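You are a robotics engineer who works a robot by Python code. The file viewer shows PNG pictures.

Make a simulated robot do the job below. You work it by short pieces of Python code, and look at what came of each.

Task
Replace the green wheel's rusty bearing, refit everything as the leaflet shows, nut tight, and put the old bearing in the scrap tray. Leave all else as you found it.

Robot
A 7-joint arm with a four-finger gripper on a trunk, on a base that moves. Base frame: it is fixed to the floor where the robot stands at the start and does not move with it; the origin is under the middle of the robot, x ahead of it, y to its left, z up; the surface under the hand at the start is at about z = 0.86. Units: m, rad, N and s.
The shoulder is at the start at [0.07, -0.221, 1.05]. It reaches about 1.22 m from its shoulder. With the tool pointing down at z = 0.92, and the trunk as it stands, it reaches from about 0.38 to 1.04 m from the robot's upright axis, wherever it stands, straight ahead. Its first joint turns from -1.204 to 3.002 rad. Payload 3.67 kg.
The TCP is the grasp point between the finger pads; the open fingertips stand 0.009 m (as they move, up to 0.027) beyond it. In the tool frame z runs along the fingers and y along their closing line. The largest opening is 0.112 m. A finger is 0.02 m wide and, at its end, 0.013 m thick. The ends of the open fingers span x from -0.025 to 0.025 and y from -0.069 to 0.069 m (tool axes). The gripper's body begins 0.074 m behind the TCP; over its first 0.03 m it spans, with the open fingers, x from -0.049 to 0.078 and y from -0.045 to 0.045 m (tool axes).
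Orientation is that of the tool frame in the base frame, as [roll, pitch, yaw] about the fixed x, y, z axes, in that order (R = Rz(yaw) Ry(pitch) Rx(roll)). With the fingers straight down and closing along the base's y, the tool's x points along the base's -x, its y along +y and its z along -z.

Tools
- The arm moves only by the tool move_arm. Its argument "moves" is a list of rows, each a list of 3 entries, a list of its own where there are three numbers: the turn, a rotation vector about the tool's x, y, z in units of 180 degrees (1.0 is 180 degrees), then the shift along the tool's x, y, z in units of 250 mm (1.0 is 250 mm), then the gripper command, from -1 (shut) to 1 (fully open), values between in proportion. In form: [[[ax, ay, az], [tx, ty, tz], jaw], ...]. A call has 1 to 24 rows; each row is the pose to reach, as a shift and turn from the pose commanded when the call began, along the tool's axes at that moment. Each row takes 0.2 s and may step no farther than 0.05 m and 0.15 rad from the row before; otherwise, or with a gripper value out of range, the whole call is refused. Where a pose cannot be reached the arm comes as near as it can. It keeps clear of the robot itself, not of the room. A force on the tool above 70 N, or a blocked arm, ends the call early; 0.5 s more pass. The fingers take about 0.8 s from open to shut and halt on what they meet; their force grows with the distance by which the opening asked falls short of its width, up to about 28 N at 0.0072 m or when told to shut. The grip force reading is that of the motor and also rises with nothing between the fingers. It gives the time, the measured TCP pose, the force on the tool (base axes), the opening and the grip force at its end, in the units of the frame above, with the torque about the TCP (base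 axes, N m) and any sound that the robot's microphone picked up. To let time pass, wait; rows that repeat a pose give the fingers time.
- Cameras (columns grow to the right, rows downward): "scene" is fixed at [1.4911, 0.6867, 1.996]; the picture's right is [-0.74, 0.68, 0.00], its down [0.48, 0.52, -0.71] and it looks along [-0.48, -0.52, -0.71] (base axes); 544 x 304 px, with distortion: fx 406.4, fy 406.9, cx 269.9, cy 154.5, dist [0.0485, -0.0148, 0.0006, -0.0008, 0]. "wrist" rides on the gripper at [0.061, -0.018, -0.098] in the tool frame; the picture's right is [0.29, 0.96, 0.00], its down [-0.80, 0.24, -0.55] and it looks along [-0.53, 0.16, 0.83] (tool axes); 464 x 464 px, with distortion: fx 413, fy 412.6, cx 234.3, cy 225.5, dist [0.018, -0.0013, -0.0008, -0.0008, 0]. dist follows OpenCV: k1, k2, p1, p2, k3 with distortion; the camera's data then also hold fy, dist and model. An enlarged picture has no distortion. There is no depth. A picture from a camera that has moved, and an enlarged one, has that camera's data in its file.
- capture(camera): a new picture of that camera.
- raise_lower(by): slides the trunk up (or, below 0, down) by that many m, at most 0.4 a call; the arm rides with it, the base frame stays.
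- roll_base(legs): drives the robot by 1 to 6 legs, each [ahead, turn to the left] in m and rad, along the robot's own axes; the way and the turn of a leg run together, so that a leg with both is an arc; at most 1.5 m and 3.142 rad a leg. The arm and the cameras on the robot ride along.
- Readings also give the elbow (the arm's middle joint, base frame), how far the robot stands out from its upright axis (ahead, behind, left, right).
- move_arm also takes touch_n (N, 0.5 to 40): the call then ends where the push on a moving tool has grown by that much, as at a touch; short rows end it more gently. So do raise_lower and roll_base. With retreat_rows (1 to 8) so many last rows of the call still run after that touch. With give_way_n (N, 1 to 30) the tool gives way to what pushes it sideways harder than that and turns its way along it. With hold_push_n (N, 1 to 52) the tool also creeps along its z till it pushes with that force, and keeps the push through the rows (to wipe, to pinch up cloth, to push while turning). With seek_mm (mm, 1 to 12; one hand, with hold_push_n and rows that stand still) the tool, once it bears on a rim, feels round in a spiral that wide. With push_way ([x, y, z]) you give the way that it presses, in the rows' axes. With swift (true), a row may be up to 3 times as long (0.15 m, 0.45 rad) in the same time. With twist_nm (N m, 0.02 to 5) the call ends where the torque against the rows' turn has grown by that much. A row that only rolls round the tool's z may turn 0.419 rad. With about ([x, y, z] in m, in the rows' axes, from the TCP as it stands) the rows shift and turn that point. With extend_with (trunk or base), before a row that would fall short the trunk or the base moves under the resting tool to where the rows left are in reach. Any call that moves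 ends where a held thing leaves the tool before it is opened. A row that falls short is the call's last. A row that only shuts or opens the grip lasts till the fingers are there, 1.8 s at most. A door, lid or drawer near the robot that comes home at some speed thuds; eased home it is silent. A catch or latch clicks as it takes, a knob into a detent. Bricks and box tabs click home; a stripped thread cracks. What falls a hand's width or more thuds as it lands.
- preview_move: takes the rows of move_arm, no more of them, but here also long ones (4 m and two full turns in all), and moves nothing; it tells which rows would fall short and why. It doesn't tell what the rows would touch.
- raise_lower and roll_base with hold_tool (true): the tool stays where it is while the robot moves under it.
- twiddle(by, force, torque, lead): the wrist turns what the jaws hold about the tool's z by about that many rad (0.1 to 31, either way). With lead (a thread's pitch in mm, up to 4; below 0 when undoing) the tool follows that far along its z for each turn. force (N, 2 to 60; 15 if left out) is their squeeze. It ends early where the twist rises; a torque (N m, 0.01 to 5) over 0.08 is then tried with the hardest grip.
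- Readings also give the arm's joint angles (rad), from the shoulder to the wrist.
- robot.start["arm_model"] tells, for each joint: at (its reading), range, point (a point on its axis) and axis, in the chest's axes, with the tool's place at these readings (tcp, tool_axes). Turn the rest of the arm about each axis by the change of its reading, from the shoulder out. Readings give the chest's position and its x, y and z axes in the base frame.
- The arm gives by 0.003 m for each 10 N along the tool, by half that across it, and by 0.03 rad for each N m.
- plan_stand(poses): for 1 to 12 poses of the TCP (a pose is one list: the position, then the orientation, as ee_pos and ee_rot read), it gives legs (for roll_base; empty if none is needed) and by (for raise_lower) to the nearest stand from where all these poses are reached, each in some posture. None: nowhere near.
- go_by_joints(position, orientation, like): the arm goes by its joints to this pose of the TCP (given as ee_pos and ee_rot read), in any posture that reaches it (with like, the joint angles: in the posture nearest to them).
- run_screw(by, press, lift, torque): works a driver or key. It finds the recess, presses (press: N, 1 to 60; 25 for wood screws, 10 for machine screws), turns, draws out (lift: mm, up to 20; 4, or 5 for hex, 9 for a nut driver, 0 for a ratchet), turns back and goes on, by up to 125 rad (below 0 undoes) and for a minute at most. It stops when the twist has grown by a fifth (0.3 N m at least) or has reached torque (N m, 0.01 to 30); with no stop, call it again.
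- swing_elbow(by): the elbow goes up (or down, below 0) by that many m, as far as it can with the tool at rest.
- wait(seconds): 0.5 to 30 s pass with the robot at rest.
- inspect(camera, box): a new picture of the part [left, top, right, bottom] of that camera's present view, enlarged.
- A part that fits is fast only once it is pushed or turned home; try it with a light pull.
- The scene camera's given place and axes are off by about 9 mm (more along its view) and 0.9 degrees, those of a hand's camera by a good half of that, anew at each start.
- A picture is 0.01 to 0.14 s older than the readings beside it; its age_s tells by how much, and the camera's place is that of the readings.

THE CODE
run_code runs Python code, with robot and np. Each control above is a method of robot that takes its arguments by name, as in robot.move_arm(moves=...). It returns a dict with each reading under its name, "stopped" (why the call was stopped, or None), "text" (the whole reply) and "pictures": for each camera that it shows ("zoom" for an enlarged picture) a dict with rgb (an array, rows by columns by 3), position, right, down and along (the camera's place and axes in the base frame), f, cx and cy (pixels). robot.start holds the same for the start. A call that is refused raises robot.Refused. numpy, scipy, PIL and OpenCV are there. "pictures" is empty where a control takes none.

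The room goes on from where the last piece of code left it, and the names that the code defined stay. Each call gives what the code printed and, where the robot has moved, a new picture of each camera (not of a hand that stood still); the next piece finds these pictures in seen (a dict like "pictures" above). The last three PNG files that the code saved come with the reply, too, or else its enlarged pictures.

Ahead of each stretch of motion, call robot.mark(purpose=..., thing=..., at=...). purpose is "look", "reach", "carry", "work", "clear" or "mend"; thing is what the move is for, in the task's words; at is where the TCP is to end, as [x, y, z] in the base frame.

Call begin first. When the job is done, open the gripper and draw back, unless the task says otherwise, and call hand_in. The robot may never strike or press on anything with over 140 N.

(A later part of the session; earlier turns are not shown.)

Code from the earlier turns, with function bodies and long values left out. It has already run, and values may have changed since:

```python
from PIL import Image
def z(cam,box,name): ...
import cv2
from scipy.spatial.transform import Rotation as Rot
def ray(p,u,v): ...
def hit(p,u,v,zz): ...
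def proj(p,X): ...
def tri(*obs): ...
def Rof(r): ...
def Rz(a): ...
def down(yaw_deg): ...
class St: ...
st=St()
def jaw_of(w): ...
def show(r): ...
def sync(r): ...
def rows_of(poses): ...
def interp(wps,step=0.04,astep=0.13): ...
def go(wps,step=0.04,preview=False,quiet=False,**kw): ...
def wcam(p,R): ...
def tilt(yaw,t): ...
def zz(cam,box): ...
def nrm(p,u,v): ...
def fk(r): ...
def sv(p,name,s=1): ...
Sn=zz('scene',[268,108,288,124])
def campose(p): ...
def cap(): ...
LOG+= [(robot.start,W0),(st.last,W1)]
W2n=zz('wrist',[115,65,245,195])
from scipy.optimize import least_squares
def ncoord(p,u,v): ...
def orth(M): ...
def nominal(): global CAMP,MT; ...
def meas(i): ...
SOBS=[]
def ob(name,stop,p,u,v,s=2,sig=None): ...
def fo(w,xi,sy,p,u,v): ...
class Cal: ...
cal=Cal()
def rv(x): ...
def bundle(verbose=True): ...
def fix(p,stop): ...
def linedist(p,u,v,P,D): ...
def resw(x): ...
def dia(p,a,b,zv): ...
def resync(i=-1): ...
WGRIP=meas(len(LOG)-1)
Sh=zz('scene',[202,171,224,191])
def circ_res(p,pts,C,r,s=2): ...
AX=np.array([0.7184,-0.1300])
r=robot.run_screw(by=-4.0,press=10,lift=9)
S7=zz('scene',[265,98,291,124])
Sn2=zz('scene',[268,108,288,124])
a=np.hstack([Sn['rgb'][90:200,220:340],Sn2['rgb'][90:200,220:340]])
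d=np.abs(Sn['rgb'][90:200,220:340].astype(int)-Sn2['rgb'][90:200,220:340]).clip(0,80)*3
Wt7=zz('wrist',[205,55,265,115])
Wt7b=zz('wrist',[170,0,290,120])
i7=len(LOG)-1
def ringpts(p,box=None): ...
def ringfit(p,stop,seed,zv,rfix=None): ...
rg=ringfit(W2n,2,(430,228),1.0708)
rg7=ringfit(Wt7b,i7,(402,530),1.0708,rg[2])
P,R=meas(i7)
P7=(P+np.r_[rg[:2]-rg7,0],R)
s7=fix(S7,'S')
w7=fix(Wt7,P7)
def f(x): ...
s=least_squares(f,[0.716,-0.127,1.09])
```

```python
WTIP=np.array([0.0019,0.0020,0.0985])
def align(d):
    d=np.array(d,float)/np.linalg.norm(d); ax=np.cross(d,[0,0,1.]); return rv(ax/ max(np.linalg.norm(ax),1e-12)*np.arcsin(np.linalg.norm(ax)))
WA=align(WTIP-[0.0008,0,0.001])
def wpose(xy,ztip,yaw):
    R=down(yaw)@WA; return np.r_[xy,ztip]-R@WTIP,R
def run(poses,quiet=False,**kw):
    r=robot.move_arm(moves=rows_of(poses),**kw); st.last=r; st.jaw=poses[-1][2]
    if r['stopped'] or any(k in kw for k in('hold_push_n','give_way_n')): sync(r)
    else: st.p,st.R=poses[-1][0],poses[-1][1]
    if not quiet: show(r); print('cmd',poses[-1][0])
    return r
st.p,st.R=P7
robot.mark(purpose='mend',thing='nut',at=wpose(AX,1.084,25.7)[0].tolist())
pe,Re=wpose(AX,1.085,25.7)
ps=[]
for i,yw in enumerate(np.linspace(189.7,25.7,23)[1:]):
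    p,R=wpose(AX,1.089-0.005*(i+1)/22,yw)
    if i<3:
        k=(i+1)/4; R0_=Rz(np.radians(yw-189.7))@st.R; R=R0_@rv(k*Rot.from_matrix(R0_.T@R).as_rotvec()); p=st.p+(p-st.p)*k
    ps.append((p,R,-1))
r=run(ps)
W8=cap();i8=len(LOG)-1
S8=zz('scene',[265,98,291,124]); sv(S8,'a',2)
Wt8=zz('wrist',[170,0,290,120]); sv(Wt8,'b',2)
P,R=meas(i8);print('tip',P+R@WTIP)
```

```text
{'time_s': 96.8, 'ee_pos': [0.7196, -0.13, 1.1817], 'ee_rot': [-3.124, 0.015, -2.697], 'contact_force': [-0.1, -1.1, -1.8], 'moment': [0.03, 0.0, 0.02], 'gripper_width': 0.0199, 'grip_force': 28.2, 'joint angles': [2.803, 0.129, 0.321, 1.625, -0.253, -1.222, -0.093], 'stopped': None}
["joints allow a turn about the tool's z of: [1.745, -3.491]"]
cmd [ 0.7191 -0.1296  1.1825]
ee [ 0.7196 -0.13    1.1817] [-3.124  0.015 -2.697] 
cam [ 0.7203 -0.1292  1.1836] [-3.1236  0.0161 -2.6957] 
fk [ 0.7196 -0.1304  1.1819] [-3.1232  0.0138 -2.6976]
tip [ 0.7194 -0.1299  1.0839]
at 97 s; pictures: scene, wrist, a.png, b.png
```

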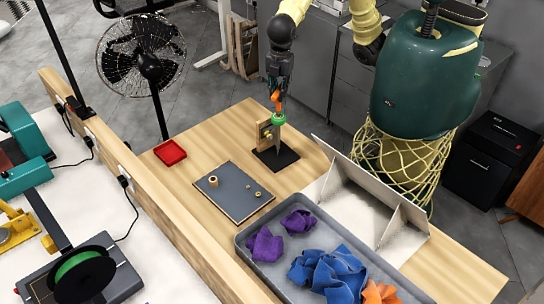

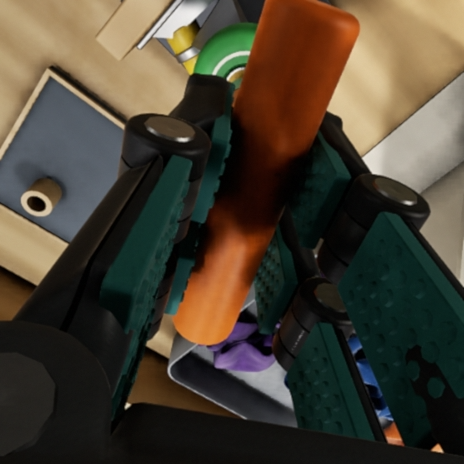

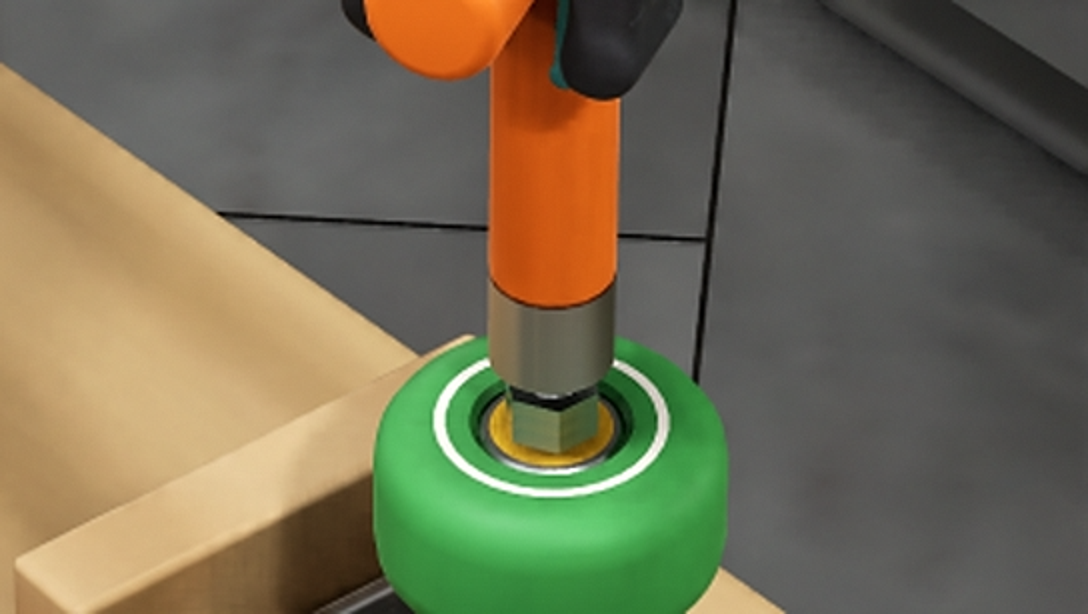

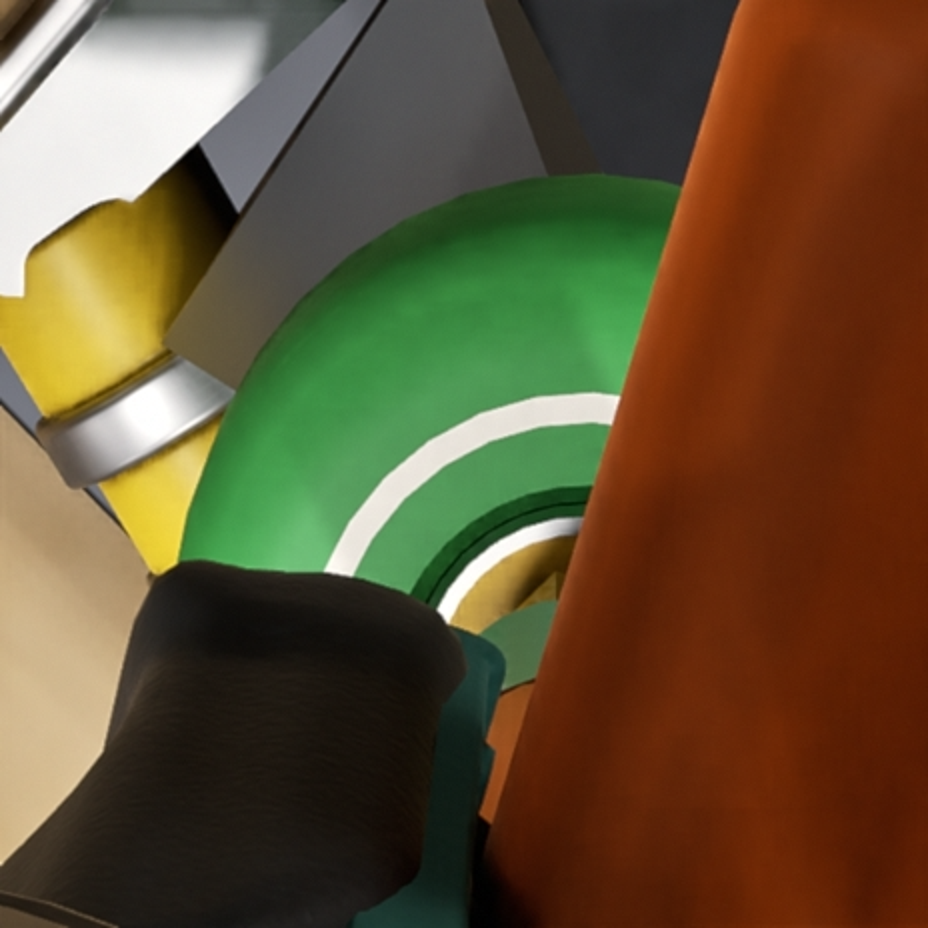

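```python
rg8=ringfit(Wt8,i8,(400,480),1.0708,rg[2]);print(rg8)
P8=(P+np.r_[rg[:2]-rg8,0],R);tip=P8[0]+R@WTIP;print('tip',tip)
s8=fix(S8,'S');print(hit(s8,552/2,356/2,tip[2]))
off=AX-tip[:2];print(off)
if np.linalg.norm(off)<0.003:
    off=off*0.8
    robot.mark(purpose='work',thing='nut',at=(st.p+np.r_[off,-0.012]).tolist())
    st.p=st.p-np.r_[off,0]
    ps=[(*wpose(AX,zv,25.7),-1) for zv in np.arange(1.0825,1.0715,-0.001)]
    r=run(ps,touch_n=4)
    W9=cap();P,R=meas(len(LOG)-1);print('tip',P+R@WTIP)
    S9=zz('scene',[265,98,291,124]); sv(S9,'a',2)
```

```text
[ 0.7188 -0.1296]
tip [ 0.719  -0.1301  1.0839]
[ 0.7186 -0.1296  1.0839]
[-0.0006  0.0001]
{'time_s': 99.8, 'ee_pos': [0.7191, -0.1303, 1.1689], 'ee_rot': [-3.122, 0.012, -2.695], 'contact_force': [0.2, 0.6, -0.5], 'moment': [0.0, -0.03, 0.0], 'gripper_width': 0.0199, 'grip_force': 28.1, 'joint angles': [2.798, 0.126, 0.319, 1.644, -0.257, -1.199, -0.093], 'stopped': None}
["joints allow a turn about the tool's z of: [1.745, -3.491]"]
cmd [ 0.7191 -0.1296  1.17  ]
ee [ 0.7191 -0.1303  1.1689] [-3.122  0.012 -2.695] 
cam [ 0.7195 -0.1294  1.1696] [-3.1219  0.0122 -2.6949] 
fk [ 0.7185 -0.1292  1.1697] [-3.1196  0.0118 -2.6924]
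tip [ 0.7184 -0.13    1.0709]
at 100 s; pictures: scene, wrist, a.png
```

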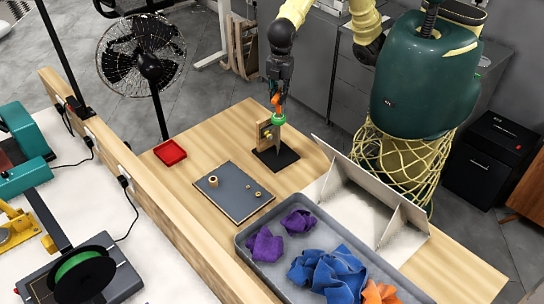

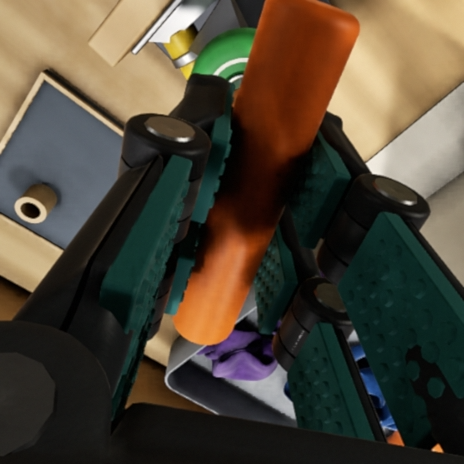

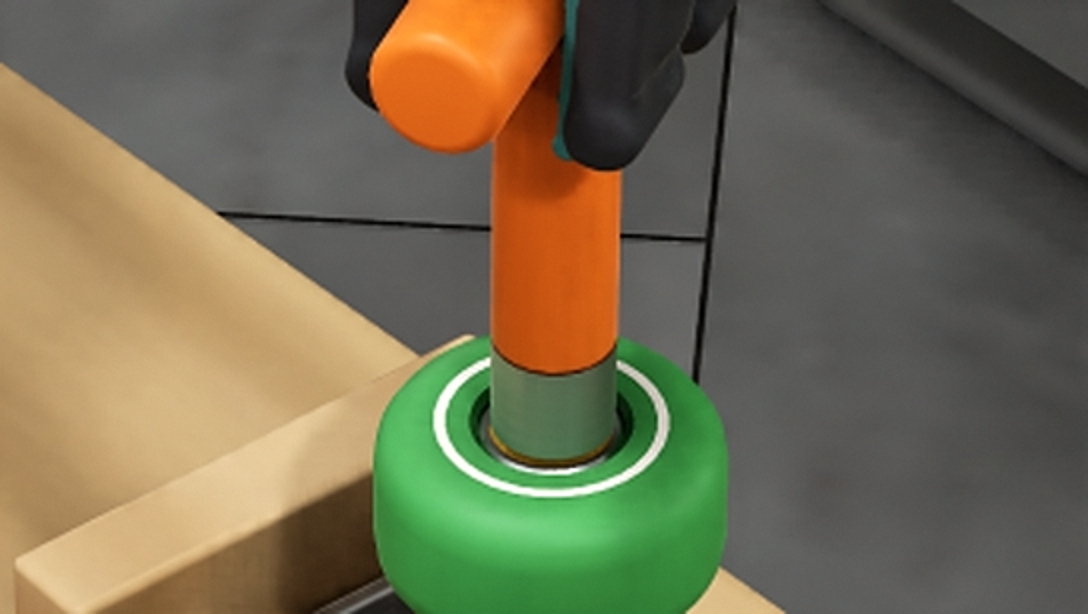

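```python
robot.mark(purpose='work',thing='nut',at=st.p.tolist())
yw=25.7;pk=0
for k in range(8):
    yw+=5
    r=run([(*wpose(AX,1.0718,yw),-1)],quiet=True)
    print(yw,np.degrees(r['ee_rot'][2])+180,r['contact_force'],r['moment'],r['gripper_width'],r['stopped'],[l for l in r['text'].split('\n') if 'sound' in l or 'heard' in l])
    m=abs(r['moment'][2]);pk=max(pk,m)
    if r['stopped'] or m>1.6 or (pk>0.15 and m<0.08): break
S10=zz('scene',[235,80,315,180]); sv(S10,'a',2)
```

```text
30.7 30.343423911828978 [-1.3, -0.9, -1.2] [-0.03, 0.08, 0.0] 0.0199 None []
35.7 35.21356517044097 [-0.6, -2.1, 0.6] [-0.16, 0.04, -0.12] 0.0199 None []
40.7 40.25559376759222 [-0.6, -2.1, 0.7] [-0.17, 0.03, -0.12] 0.0199 None []
45.7 45.64139704182193 [-0.5, -0.7, 0.6] [-0.04, -0.07, -0.09] 0.0199 None []
50.7 50.28235518238162 [-1.1, 0.7, -1.9] [-0.06, 0.07, -0.02] 0.0199 None []
55.7 55.38167955904596 [1.0, -2.1, -1.3] [-0.14, -0.02, -0.07] 0.0199 None []
60.7 60.53829971522336 [0.4, -1.9, -2.4] [-0.19, -0.02, 0.01] 0.0199 None []
65.7 65.40844097383535 [0.6, -0.8, -2.3] [-0.02, -0.06, 0.01] 0.0199 None []
at 105 s; pictures: scene, wrist, a.png
```

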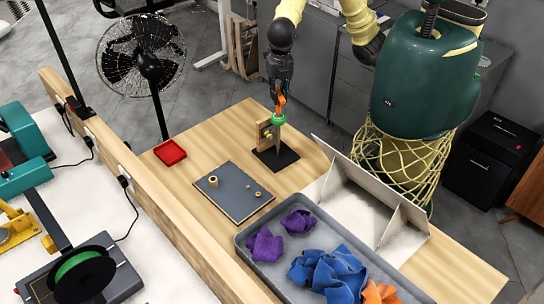

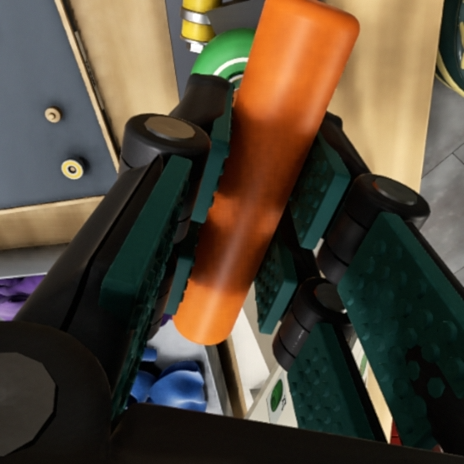

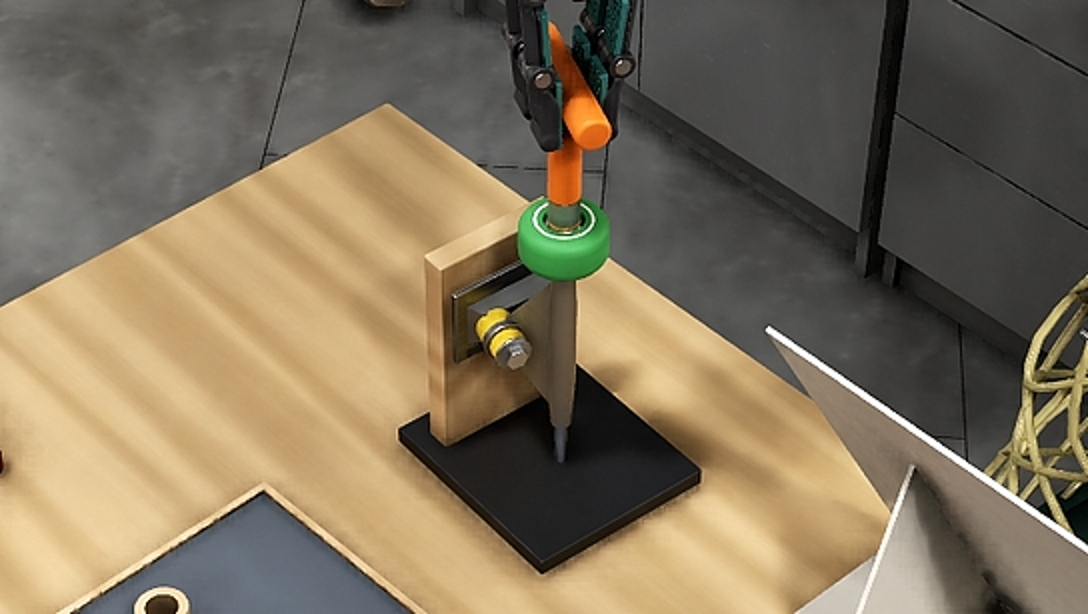

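```python
ob('hold','S',Sh,539,245.5);ob('hold',i8,W8,36.3,203.8,1);ob('hold',i8+1,W9,30.3,210.3,1)
bundle(False);print(cal.X['hold'],WGRIP[0]+WGRIP[1]@np.array([0.0017,0.0013,0.0991]))
sh=fix(Sh,'S');print(dia(sh,(452,252),(625,237),cal.X['hold'][2]),dia(sh,(402,260),(677,235),cal.X['hold'][2]))
HO=np.array([0.9928,-0.1790])
r=run([(*wpose(AX,1.072,y),-1) for y in np.linspace(65.7,91.5,5)[1:]]+[(*wpose(AX,zv,91),-1) for zv in (1.076,1.085)],quiet=True)
robot.mark(purpose='carry',thing='T-wrench',at=wpose(HO,0.871,91.5)[0].tolist())
if not r['stopped']:
    r=go([(*wpose(AX+[0.01,0],1.10,91.5),None),(*wpose([0.80,-0.14],1.10,91.5),None),(*wpose([0.92,-0.165],1.03,91.5),None),(*wpose([0.98,-0.177],0.95,91.5),None),(*wpose(HO,0.908,91.5),None,0.02)])
else: show(r)
W11=cap();i11=len(LOG)-1
S11=zz('scene',[202,168,224,188]); sv(S11,'a',2)
Wt11=zz('wrist',[170,0,290,120]); sv(Wt11,'b',2)
Sn3=zz('scene',[268,108,288,124]); sv(Sn3,'c',2)
P,R=meas(i11);print('tip',P+R@WTIP)
```

```text
[ 0.9932 -0.1786  0.9008] [ 0.9927 -0.1786  0.8691]
0.0201988919608962 0.03210384144978422
{'time_s': 109.4, 'ee_pos': [0.9931, -0.1787, 1.0058], 'ee_rot': [-3.124, 0.012, -1.545], 'contact_force': [-0.2, 0.1, -1.2], 'moment': [-0.01, 0.0, -0.02], 'gripper_width': 0.0199, 'grip_force': 27.9, 'joint angles': [2.114, 0.19, 0.569, 0.878, -0.581, -1.36, -1.3], 'stopped': None}
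["joints allow a turn about the tool's z of: [4.712, -1.745]"]
cmd [ 0.9928 -0.1782  1.0065]
ee [ 0.9931 -0.1787  1.0058] [-3.124  0.012 -1.545] 
cam [ 0.9934 -0.1794  1.0071] [-3.1263  0.0119 -1.5476] 
fk [ 0.9918 -0.1777  1.0079] [-3.1244  0.0104 -1.5465]
tip [ 0.9924 -0.1794  0.9084]
at 109 s; pictures: scene, wrist, a.png, b.png, c.png
```

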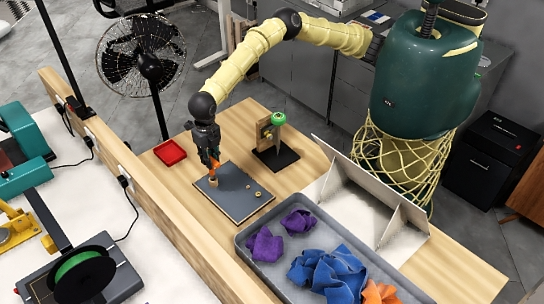

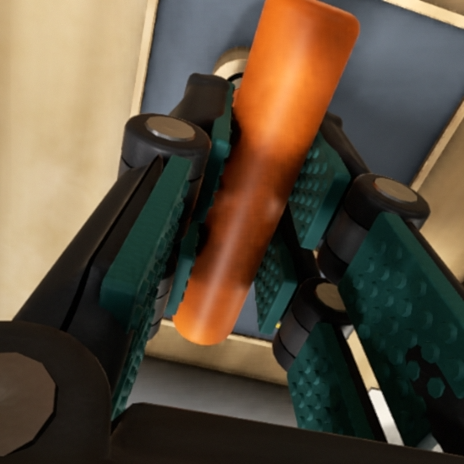

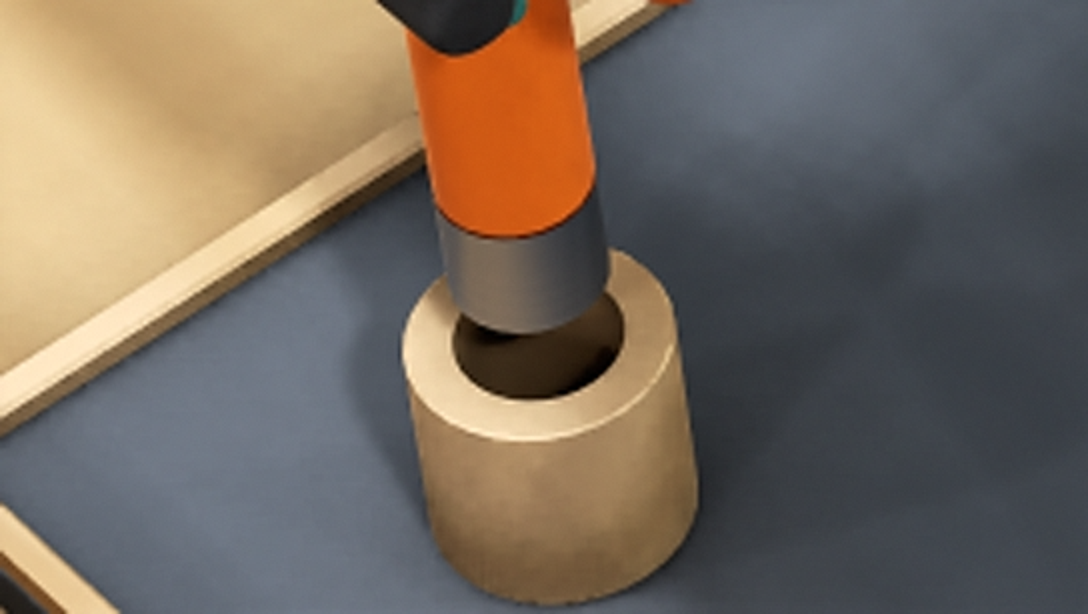

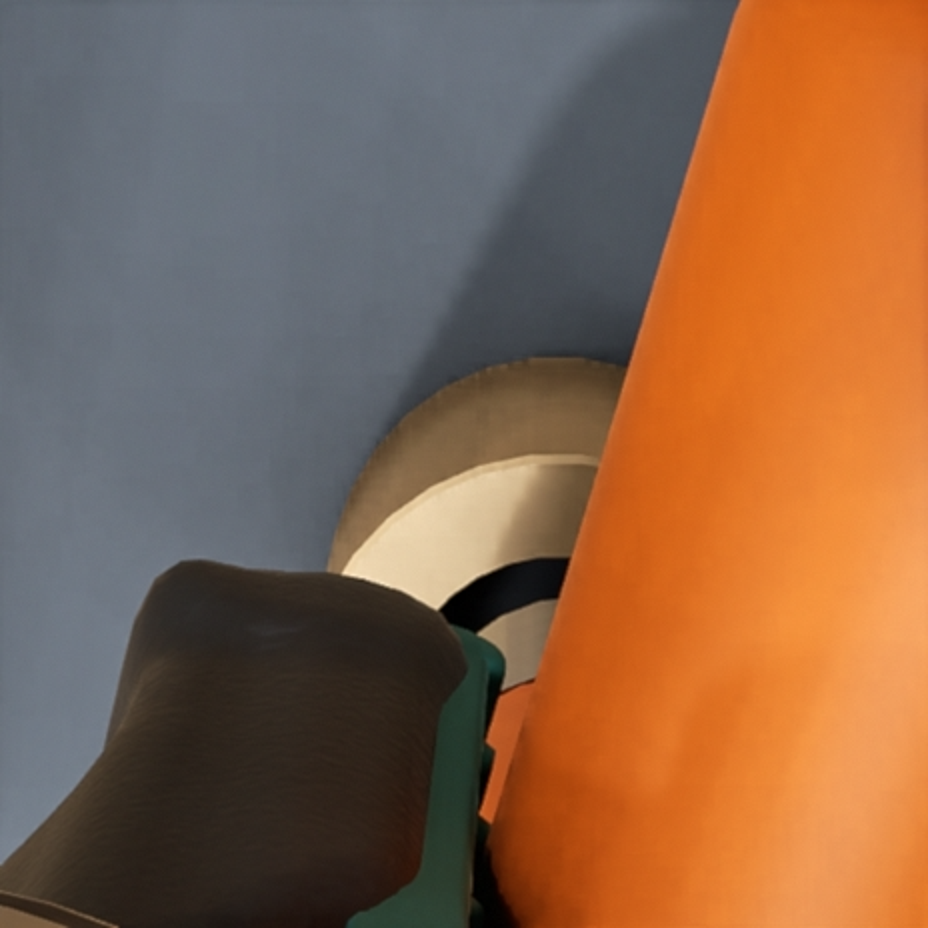

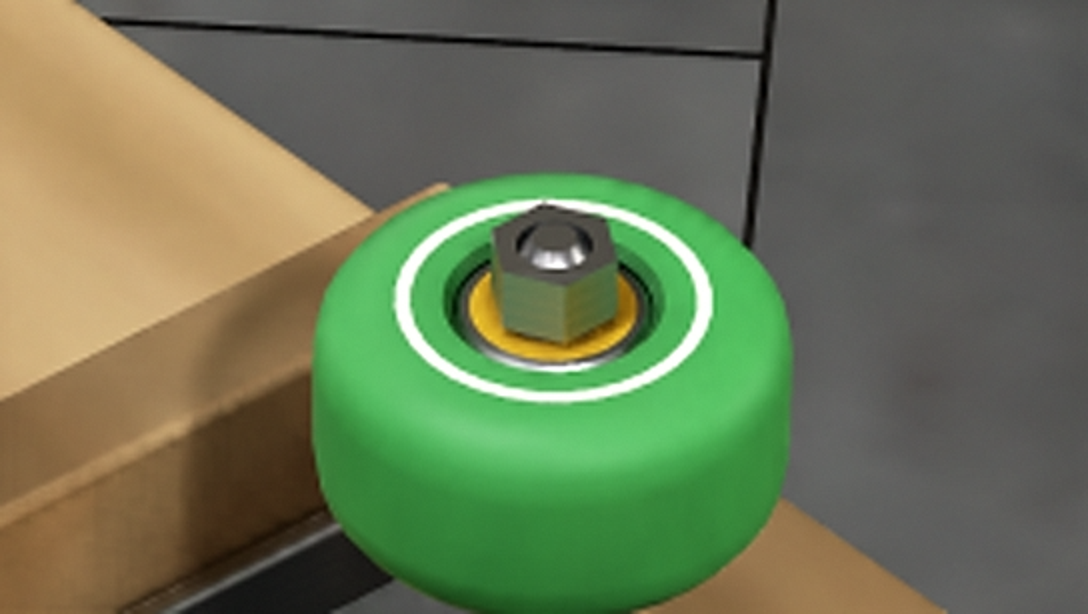

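```python
def circfit(q,pts,zv,r=None,s=2):
    X=np.array([hit(q,u/s,v/s,zv)[:2] for u,v in pts])
    if r is None:
        A=np.c_[2*X,np.ones(len(X))];c=np.linalg.lstsq(A,(X**2).sum(1),rcond=None)[0]
        return np.r_[c[:2],np.sqrt(c[2]+c[:2]@c[:2])]
    return X
w=fix(Wt11,i11)
Xo=circfit(w,[(343,570),(385,520),(430,488),(480,466),(530,455),(580,455)],0.9008,1);Xi=circfit(w,[(440,609),(470,583),(505,565),(540,558),(568,558)],0.9008,1)
s=least_squares(lambda x:np.r_[np.linalg.norm(Xo-x,axis=1)-0.016,np.linalg.norm(Xi-x,axis=1)-0.0101]*1000,HO);print(s.x,s.fun.round(2))
tip=P+R@WTIP;off=s.x-tip[:2];print(off)
print(hit(fix(S11,'S'),530/2,274/2,tip[2])-cal.X['hold'])
if np.linalg.norm(off)<0.002:
    st.p=st.p-np.r_[off*0.8,0]
    r=run([(*wpose(HO,zv,91.5),-1) for zv in [0.905,0.903,0.901,0.899,0.897,0.893,0.888,0.883,0.878,0.874,0.872,0.8705,0.8695]],touch_n=4)
    W12=cap();P,R=meas(len(LOG)-1);print('tip',P+R@WTIP)
```

```text
[ 0.9935 -0.1789] [ 0.01  0.06  0.03  0.02  0.04  0.01 -0.09 -0.04  0.02 -0.02 -0.06]
[0.001  0.0005]
[-0.0017 -0.0027  0.0075]
{'time_s': 112.3, 'ee_pos': [0.9943, -0.1779, 0.9662], 'ee_rot': [-3.124, 0.012, -1.545], 'contact_force': [1.0, 0.8, -2.0], 'moment': [0.0, 0.03, 0.0], 'gripper_width': 0.0199, 'grip_force': 27.7, 'joint angles': [2.087, 0.192, 0.557, 0.908, -0.585, -1.304, -1.292], 'stopped': None}
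["joints allow a turn about the tool's z of: [4.712, -1.745]"]
cmd [ 0.9928 -0.1782  0.968 ]
ee [ 0.9943 -0.1779  0.9662] [-3.124  0.012 -1.545] 
cam [ 0.9943 -0.1788  0.9673] [-3.1245  0.0134 -1.5467] 
fk [ 0.9932 -0.1763  0.9682] [-3.1243  0.0104 -1.5454]
tip [ 0.9937 -0.1784  0.8687]
at 112 s; pictures: scene, wrist
```

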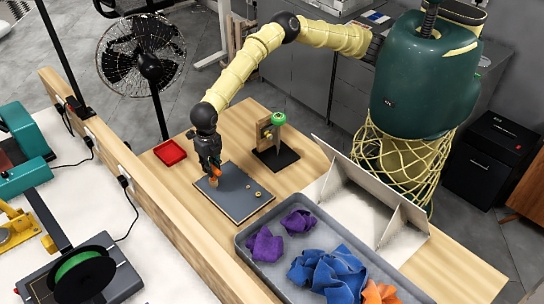

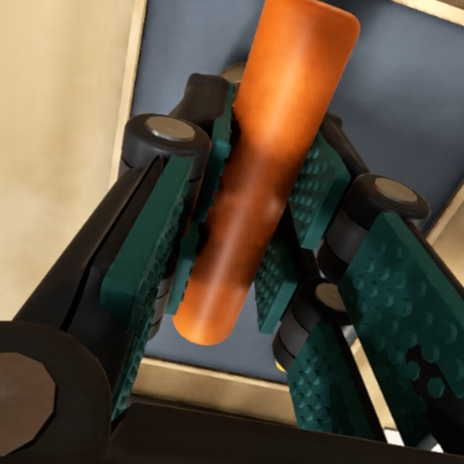

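```python
def tipz(w): return 0.027-0.058+np.sqrt(0.058**2-(w/2-0.014)**2)
resync()
robot.mark(purpose='clear',thing='T-wrench',at=(st.p+[0,0,0.06]).tolist())
p0=st.p.copy()
r=go([(p0,None,jaw_of(0.036)),(p0+[0,0,0.055],None,None,0.03)],quiet=True)
robot.mark(purpose='reach',thing='nut',at=[AX[0],AX[1],1.0995])
r=go([([0.93,-0.167,1.11],down(84),None),([0.80,-0.143,1.15],down(66),None),([0.735,-0.133,1.14],down(58),None),([AX[0],AX[1],1.116],down(56.5),jaw_of(0.03),0.015)])
W13=cap();i13=len(LOG)-1
Wn13=zz('wrist',[170,60,330,220]); sv(Wn13,'a',2)
S13=zz('scene',[262,95,294,127]); sv(S13,'b',2)
```

```text
pose [ 0.9939 -0.1777  0.9673] [-3.1243  0.0119 -1.5457]
{'time_s': 116.3, 'ee_pos': [0.7174, -0.1294, 1.1149], 'ee_rot': [-3.135, -0.004, -2.157], 'contact_force': [-0.2, -0.2, -0.1], 'moment': [-0.01, -0.02, 0.02], 'gripper_width': 0.0296, 'grip_force': 0.0, 'joint angles': [2.712, 0.25, 0.443, 1.709, -0.438, -1.161, -0.475], 'stopped': None}
["joints allow a turn about the tool's z of: [2.269, -2.967]"]
cmd [ 0.7184 -0.13    1.116 ]
ee [ 0.7174 -0.1294  1.1149] [-3.135 -0.004 -2.157] 
cam [ 0.718  -0.1289  1.1163] [-3.1344 -0.004  -2.1555] 
fk [ 0.7173 -0.1288  1.1164] [-3.1346 -0.0038 -2.156 ]
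at 116 s; pictures: scene, wrist, a.png, b.png
```

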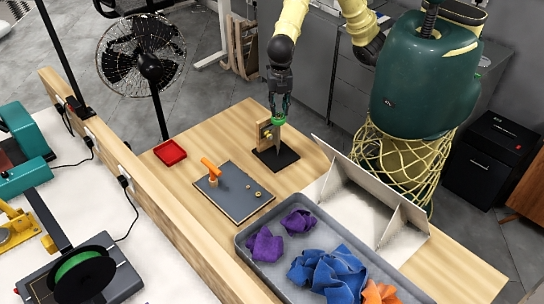

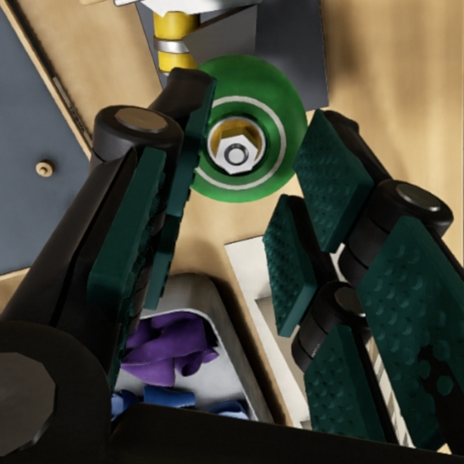

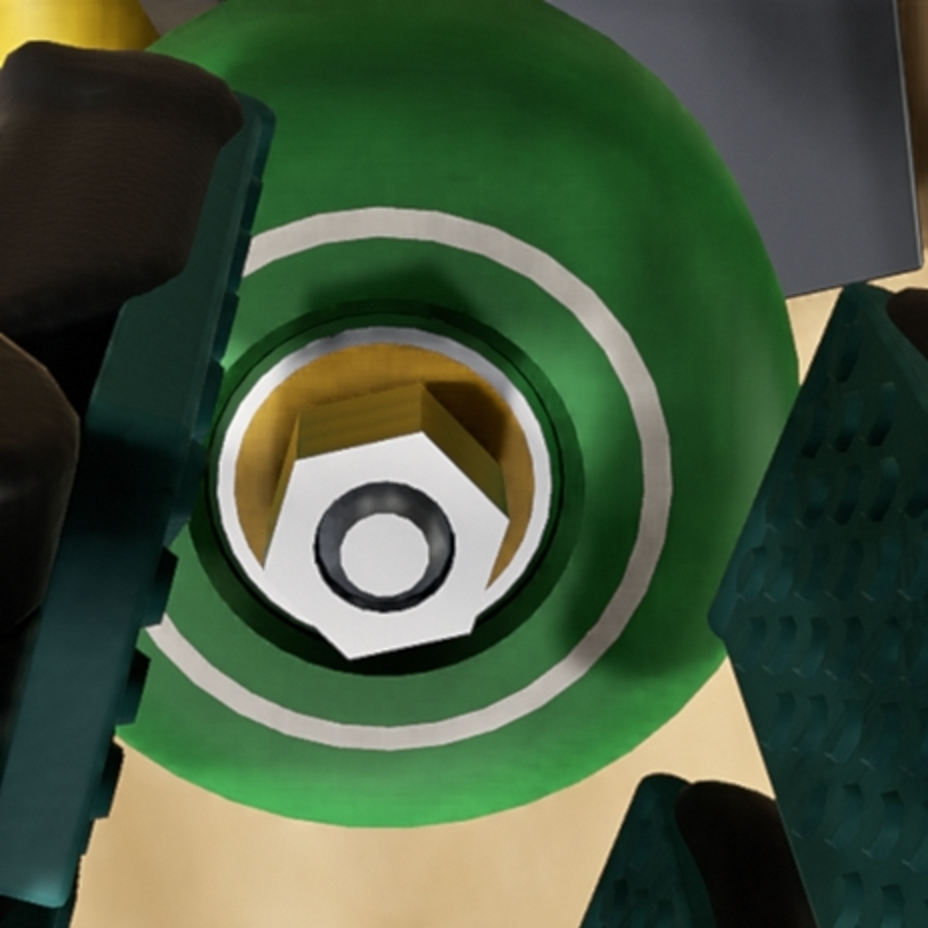

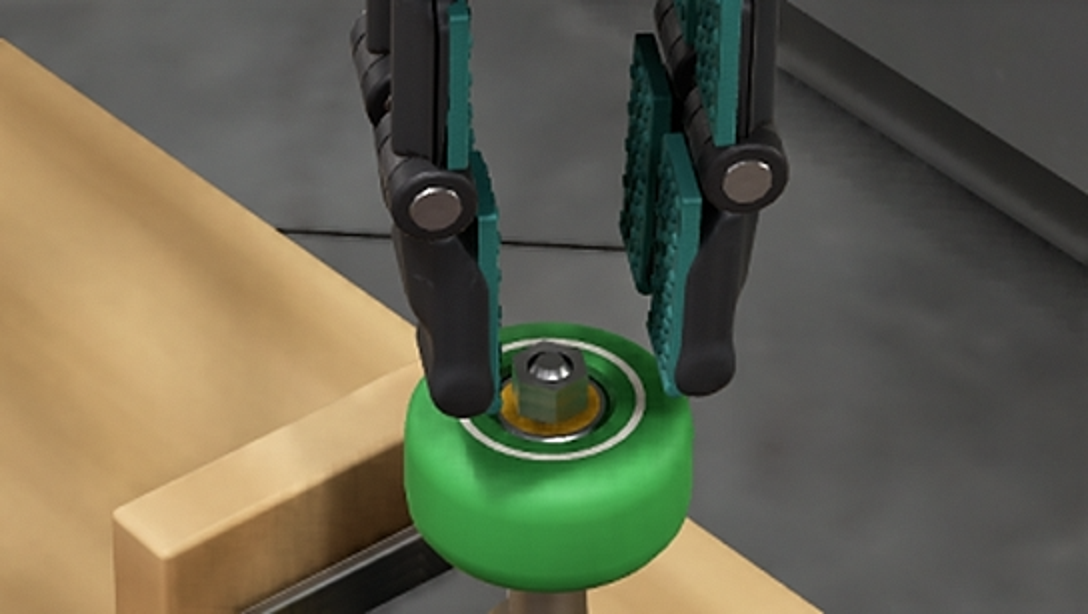

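```python
ob('axle',i13,Wn13,384.5,554.5);ob('peg',i13,W13,42,171.5,1)
for xi,sy,u,v in[(2,-1,277,112),(2,1,845,283),(1,1,705,627),(-1,1,645,772)]: fo(0.0296,xi,sy,Wn13,u,v)
SOBS.append((i13,0.0296,-2,1,ncoord(S13,664/2,398/2)));SOBS.append((i13,0.0296,-2,-1,ncoord(S13,499/2,414/2)))
bundle()
resync();AX=cal.X['axle'][:2].copy()
w=fix(Wn13,i13)
cs=[hit(w,u/2,v/2,1.079) for u,v in[(423,431),(509,521),(470,632),(349,659),(263,574),(296,459)]];cm=np.mean(cs,0)
print([(round(np.linalg.norm(c-cm),5),round(np.degrees(np.arctan2(*(c-cm)[[1,0]]))%60,1)) for c in cs])
zt=cal.X['ring'][2]+0.0018+0.027
r=go([([AX[0],AX[1],zt],down(56.5),jaw_of(0.022),0.004)],touch_n=4)
if not r['stopped']: r=go([(st.p,None,-1)])
W14=cap();i14=len(LOG)-1
Wn14=zz('wrist',[170,60,330,220]); sv(Wn14,'a',2)
S14=zz('scene',[262,95,294,127]); sv(S14,'b',2)
```

```text
cost 19.857638157402643 87 
wrist [-0.0048 -0.0014  0.0041 -0.0038  0.0012  0.0063] [0.0004 0.0003 0.0009 0.0021 0.0018 0.0012] 
scene [-0.006  -0.0037  0.0072 -0.0057 -0.0093 -0.0007] 
fing [ 0.0049  0.0252  0.0004 -0.0007 -0.    ] {0.0296: np.float64(0.02648343279257721), 0.0901: np.float64(0.017914856504252407), 0.1121: np.float64(0.008903630704849909)}
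axle [ 0.7189 -0.1299  1.0798] [0.0004 0.0003 0.0009]
hold [ 0.9933 -0.1786  0.9007] [0.0008 0.0009 0.0014]
mA [0.8638 0.0172 0.8745] [0.0007 0.0006 0.0013]
mB [1.0434 0.0225 0.8743] [0.0008 0.0008 0.0014]
mC [ 1.05   -0.2358  0.8758] [0.0009 0.0009 0.0015]
mD [ 0.8706 -0.2407  0.8741] [0.0008 0.0008 0.0015]
nb [ 0.9098 -0.0262  0.8854] [0.0006 0.0006 0.0012]
nc [ 0.7146 -0.1361  1.0786] [0.0004 0.0003 0.0009]
peg [ 0.9111 -0.0811  0.8832] [0.0006 0.0006 0.0012]
peg2 [ 0.9098 -0.0264  0.8836] [0.0006 0.0006 0.0012]
ring [ 0.7186 -0.1304  1.0706] [0.0004 0.0003 0.0009]
big []
fing res [-0.5 -0.2  0.1 -0.3 -0.   0.1  0.4 -0.4 -0.4  0.7 -0.4  0.6 -0.1 -0.5
 -0.1 -0.1 -0.1  0.9  0.2 -0.4  0.5 -0.2  0.1  0.3 -0.4  0.3 -0.3  0.5
 -0.1 -0.9 -0.5 -0.8  0.6 -0.4  0.2 -0.1 -0.1  0.7 -1.5 -0.1  0.9 -1.2
  1.5 -0.5 -0.2 -0.2  0.3  0.1  0.2  0.1]
pose [ 0.7171 -0.1288  1.1162] [-3.1343 -0.0036 -2.1562]
[(np.float64(0.00757), np.float64(56.3)), (np.float64(0.00749), np.float64(56.1)), (np.float64(0.00754), np.float64(56.2)), (np.float64(0.00763), np.float64(56.4)), (np.float64(0.00747), np.float64(56.0)), (np.float64(0.00759), np.float64(56.0))]
{'time_s': 117.8, 'ee_pos': [0.7192, -0.1317, 1.0987], 'ee_rot': [3.141, 0.005, -2.153], 'contact_force': [-0.4, 0.4, 1.1], 'moment': [-0.03, 0.05, 0.02], 'gripper_width': 0.0226, 'grip_force': 0.0, 'joint angles': [2.693, 0.253, 0.438, 1.721, -0.442, -1.131, -0.476], 'stopped': None}
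["joints allow a turn about the tool's z of: [2.443, -2.967]"]
cmd [ 0.7189 -0.1299  1.0994]
{'time_s': 118.6, 'ee_pos': [0.7187, -0.1291, 1.099], 'ee_rot': [3.14, 0.007, -2.153], 'contact_force': [-1.3, 2.2, -0.4], 'moment': [0.07, 0.05, -0.01], 'gripper_width': 0.007, 'grip_force': 28.0, 'joint angles': [2.693, 0.255, 0.44, 1.721, -0.44, -1.133, -0.476], 'stopped': None}
['mean force: [-1.31, 1.75, -0.11]', "joints allow a turn about the tool's z of: [2.443, -2.967]"]
cmd [ 0.7189 -0.1299  1.0994]
ee [ 0.7187 -0.1291  1.099 ] [ 3.14   0.007 -2.153] 
cam [ 0.7207 -0.1295  1.0998] [ 3.1393  0.0053 -2.154 ] 
fk [ 0.7194 -0.1284  1.099 ] [ 3.1381  0.0033 -2.154 ]
at 119 s; pictures: scene, wrist, a.png, b.png
```

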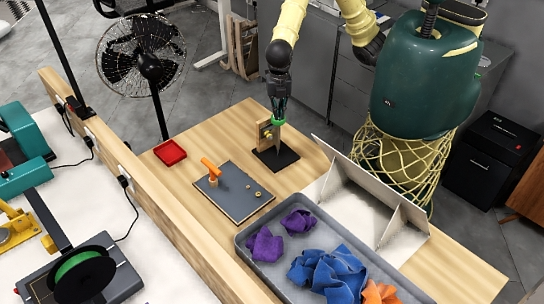

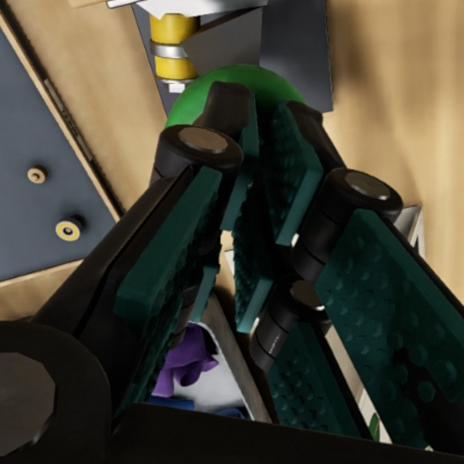

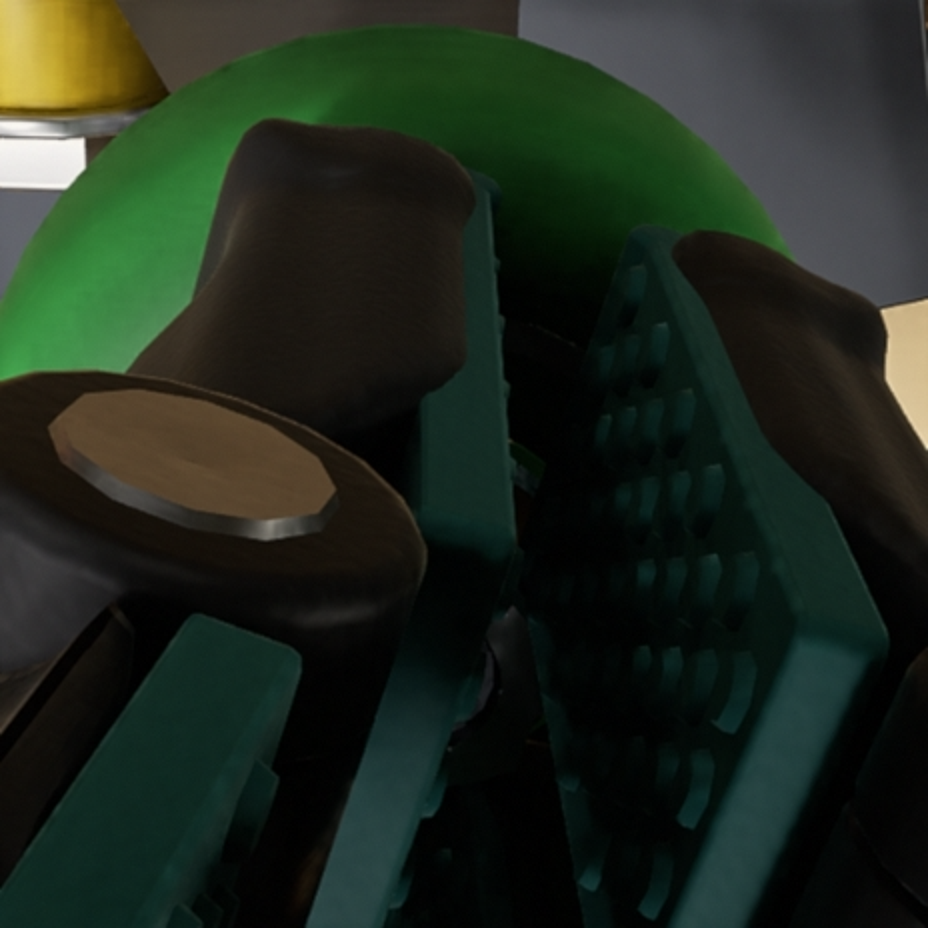

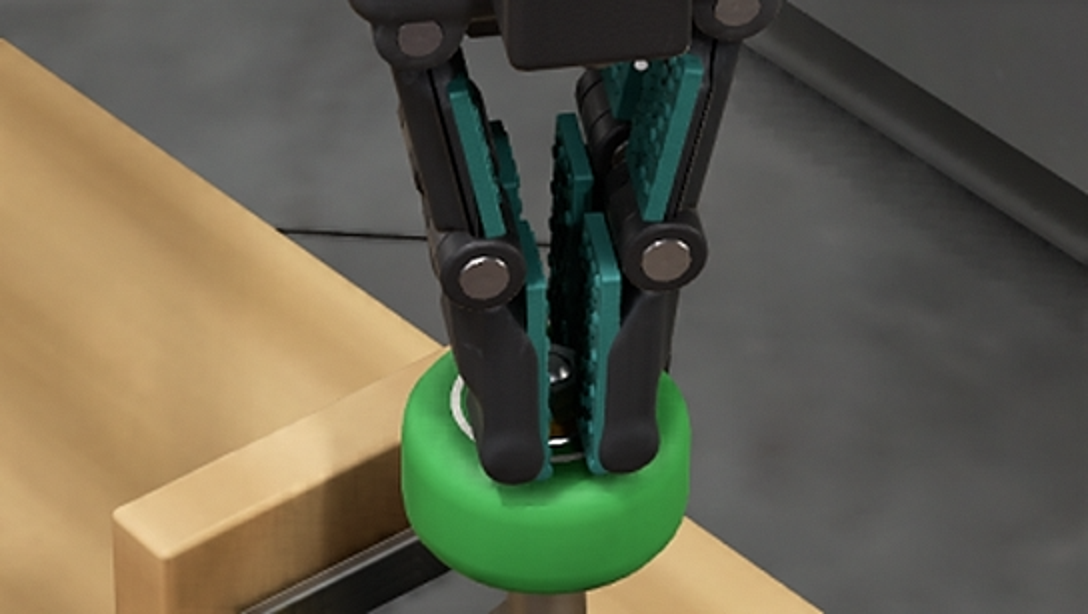

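```python
A=S13['rgb'][140:307,40:400].astype(int);B=S14['rgb'][140:307,40:400].astype(int)
Image.fromarray(np.vstack([A,B,(np.abs(A-B)*3).clip(0,255)]).astype(np.uint8)).resize((1080,1503),Image.BICUBIC).save('a.png')
def bright(p,g=0.45):
    q=dict(p);q['rgb']=(255*(p['rgb']/255.)**g).astype(np.uint8);return q
sv(bright(zz('wrist',[225,120,305,200])),'b',2)
```

```text
at 119 s; pictures: a.png, b.png
```

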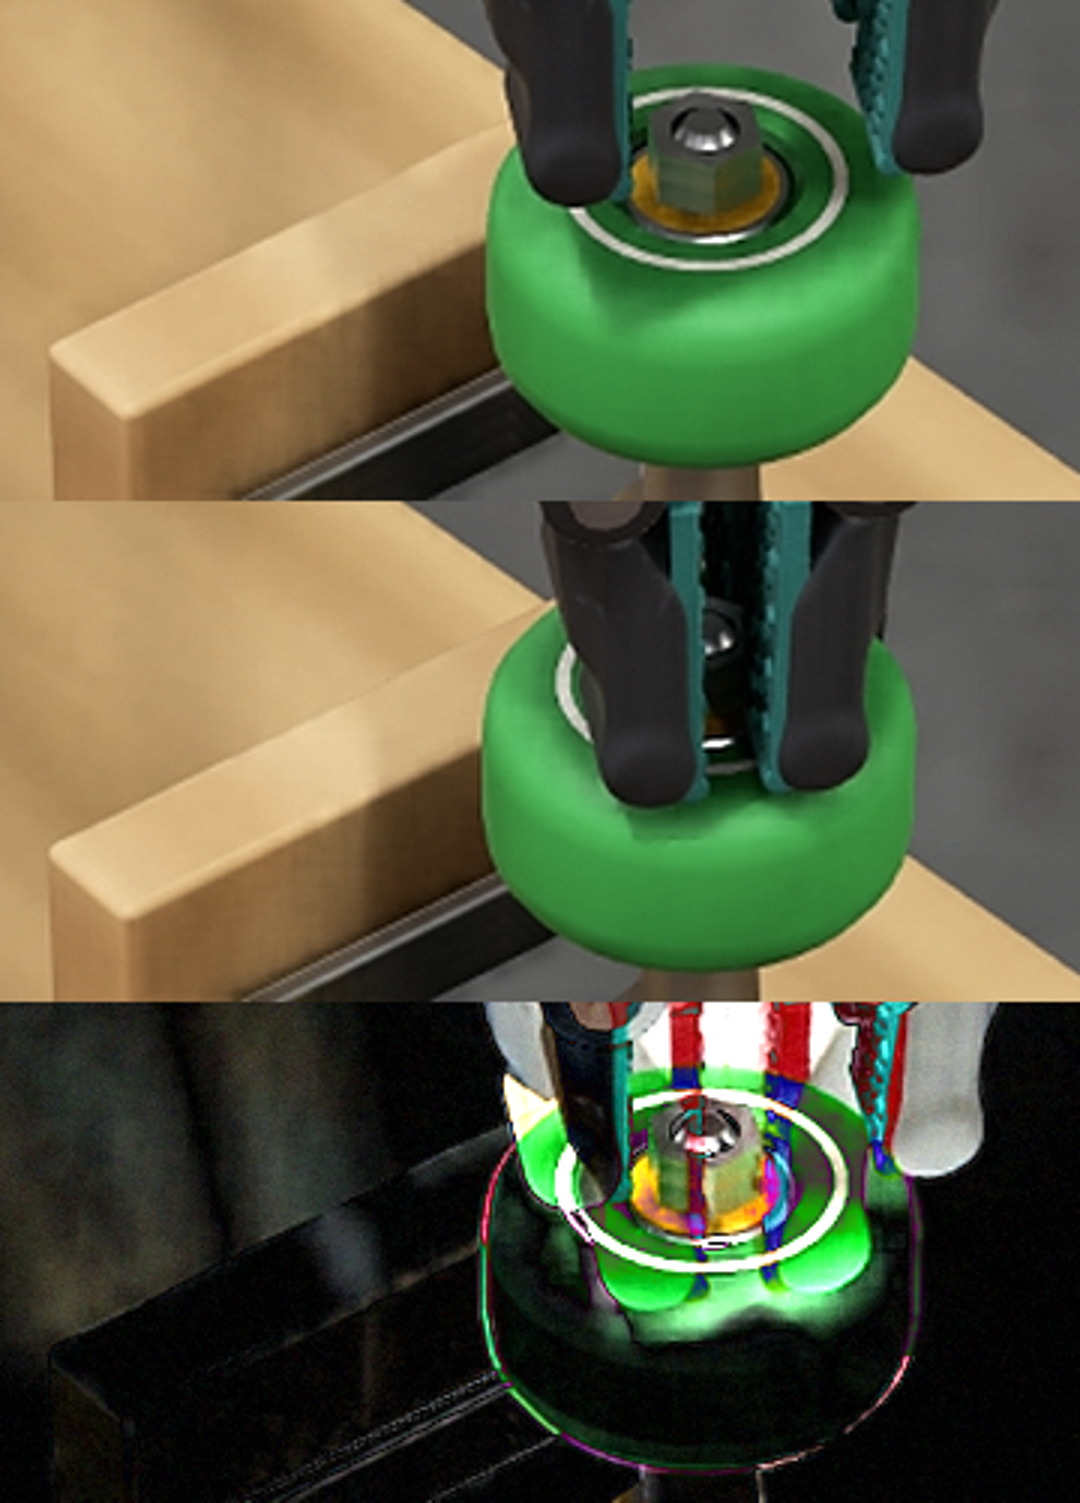

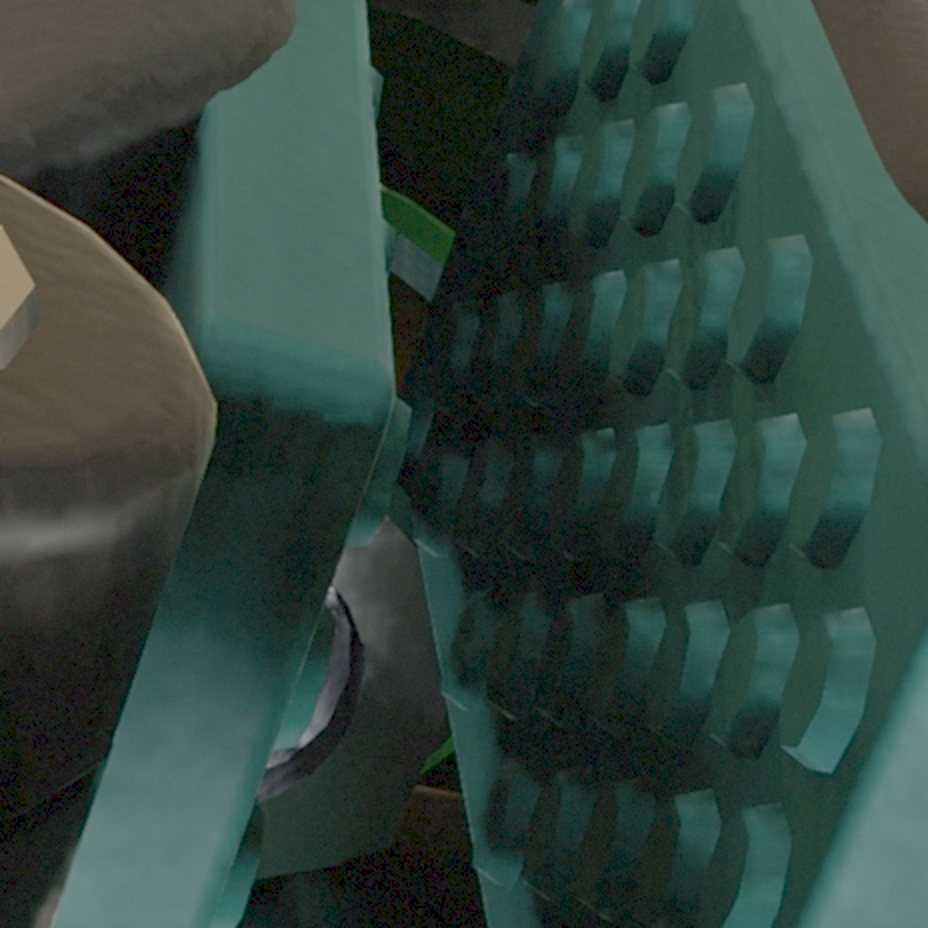

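```python
S15=zz('scene',[235,80,315,180])
A=S10['rgb'][90:300,180:370].astype(int);B=S15['rgb'][90:300,180:370].astype(int)
Image.fromarray(np.hstack([A,B,(np.abs(A-B)*4).clip(0,255)]).astype(np.uint8)).resize((1710,630),Image.BICUBIC).save('a.png')
BASE0=zz('scene',[248,138,304,176]); sv(BASE0,'b',2)
```

```text
at 119 s; pictures: a.png, b.png
```

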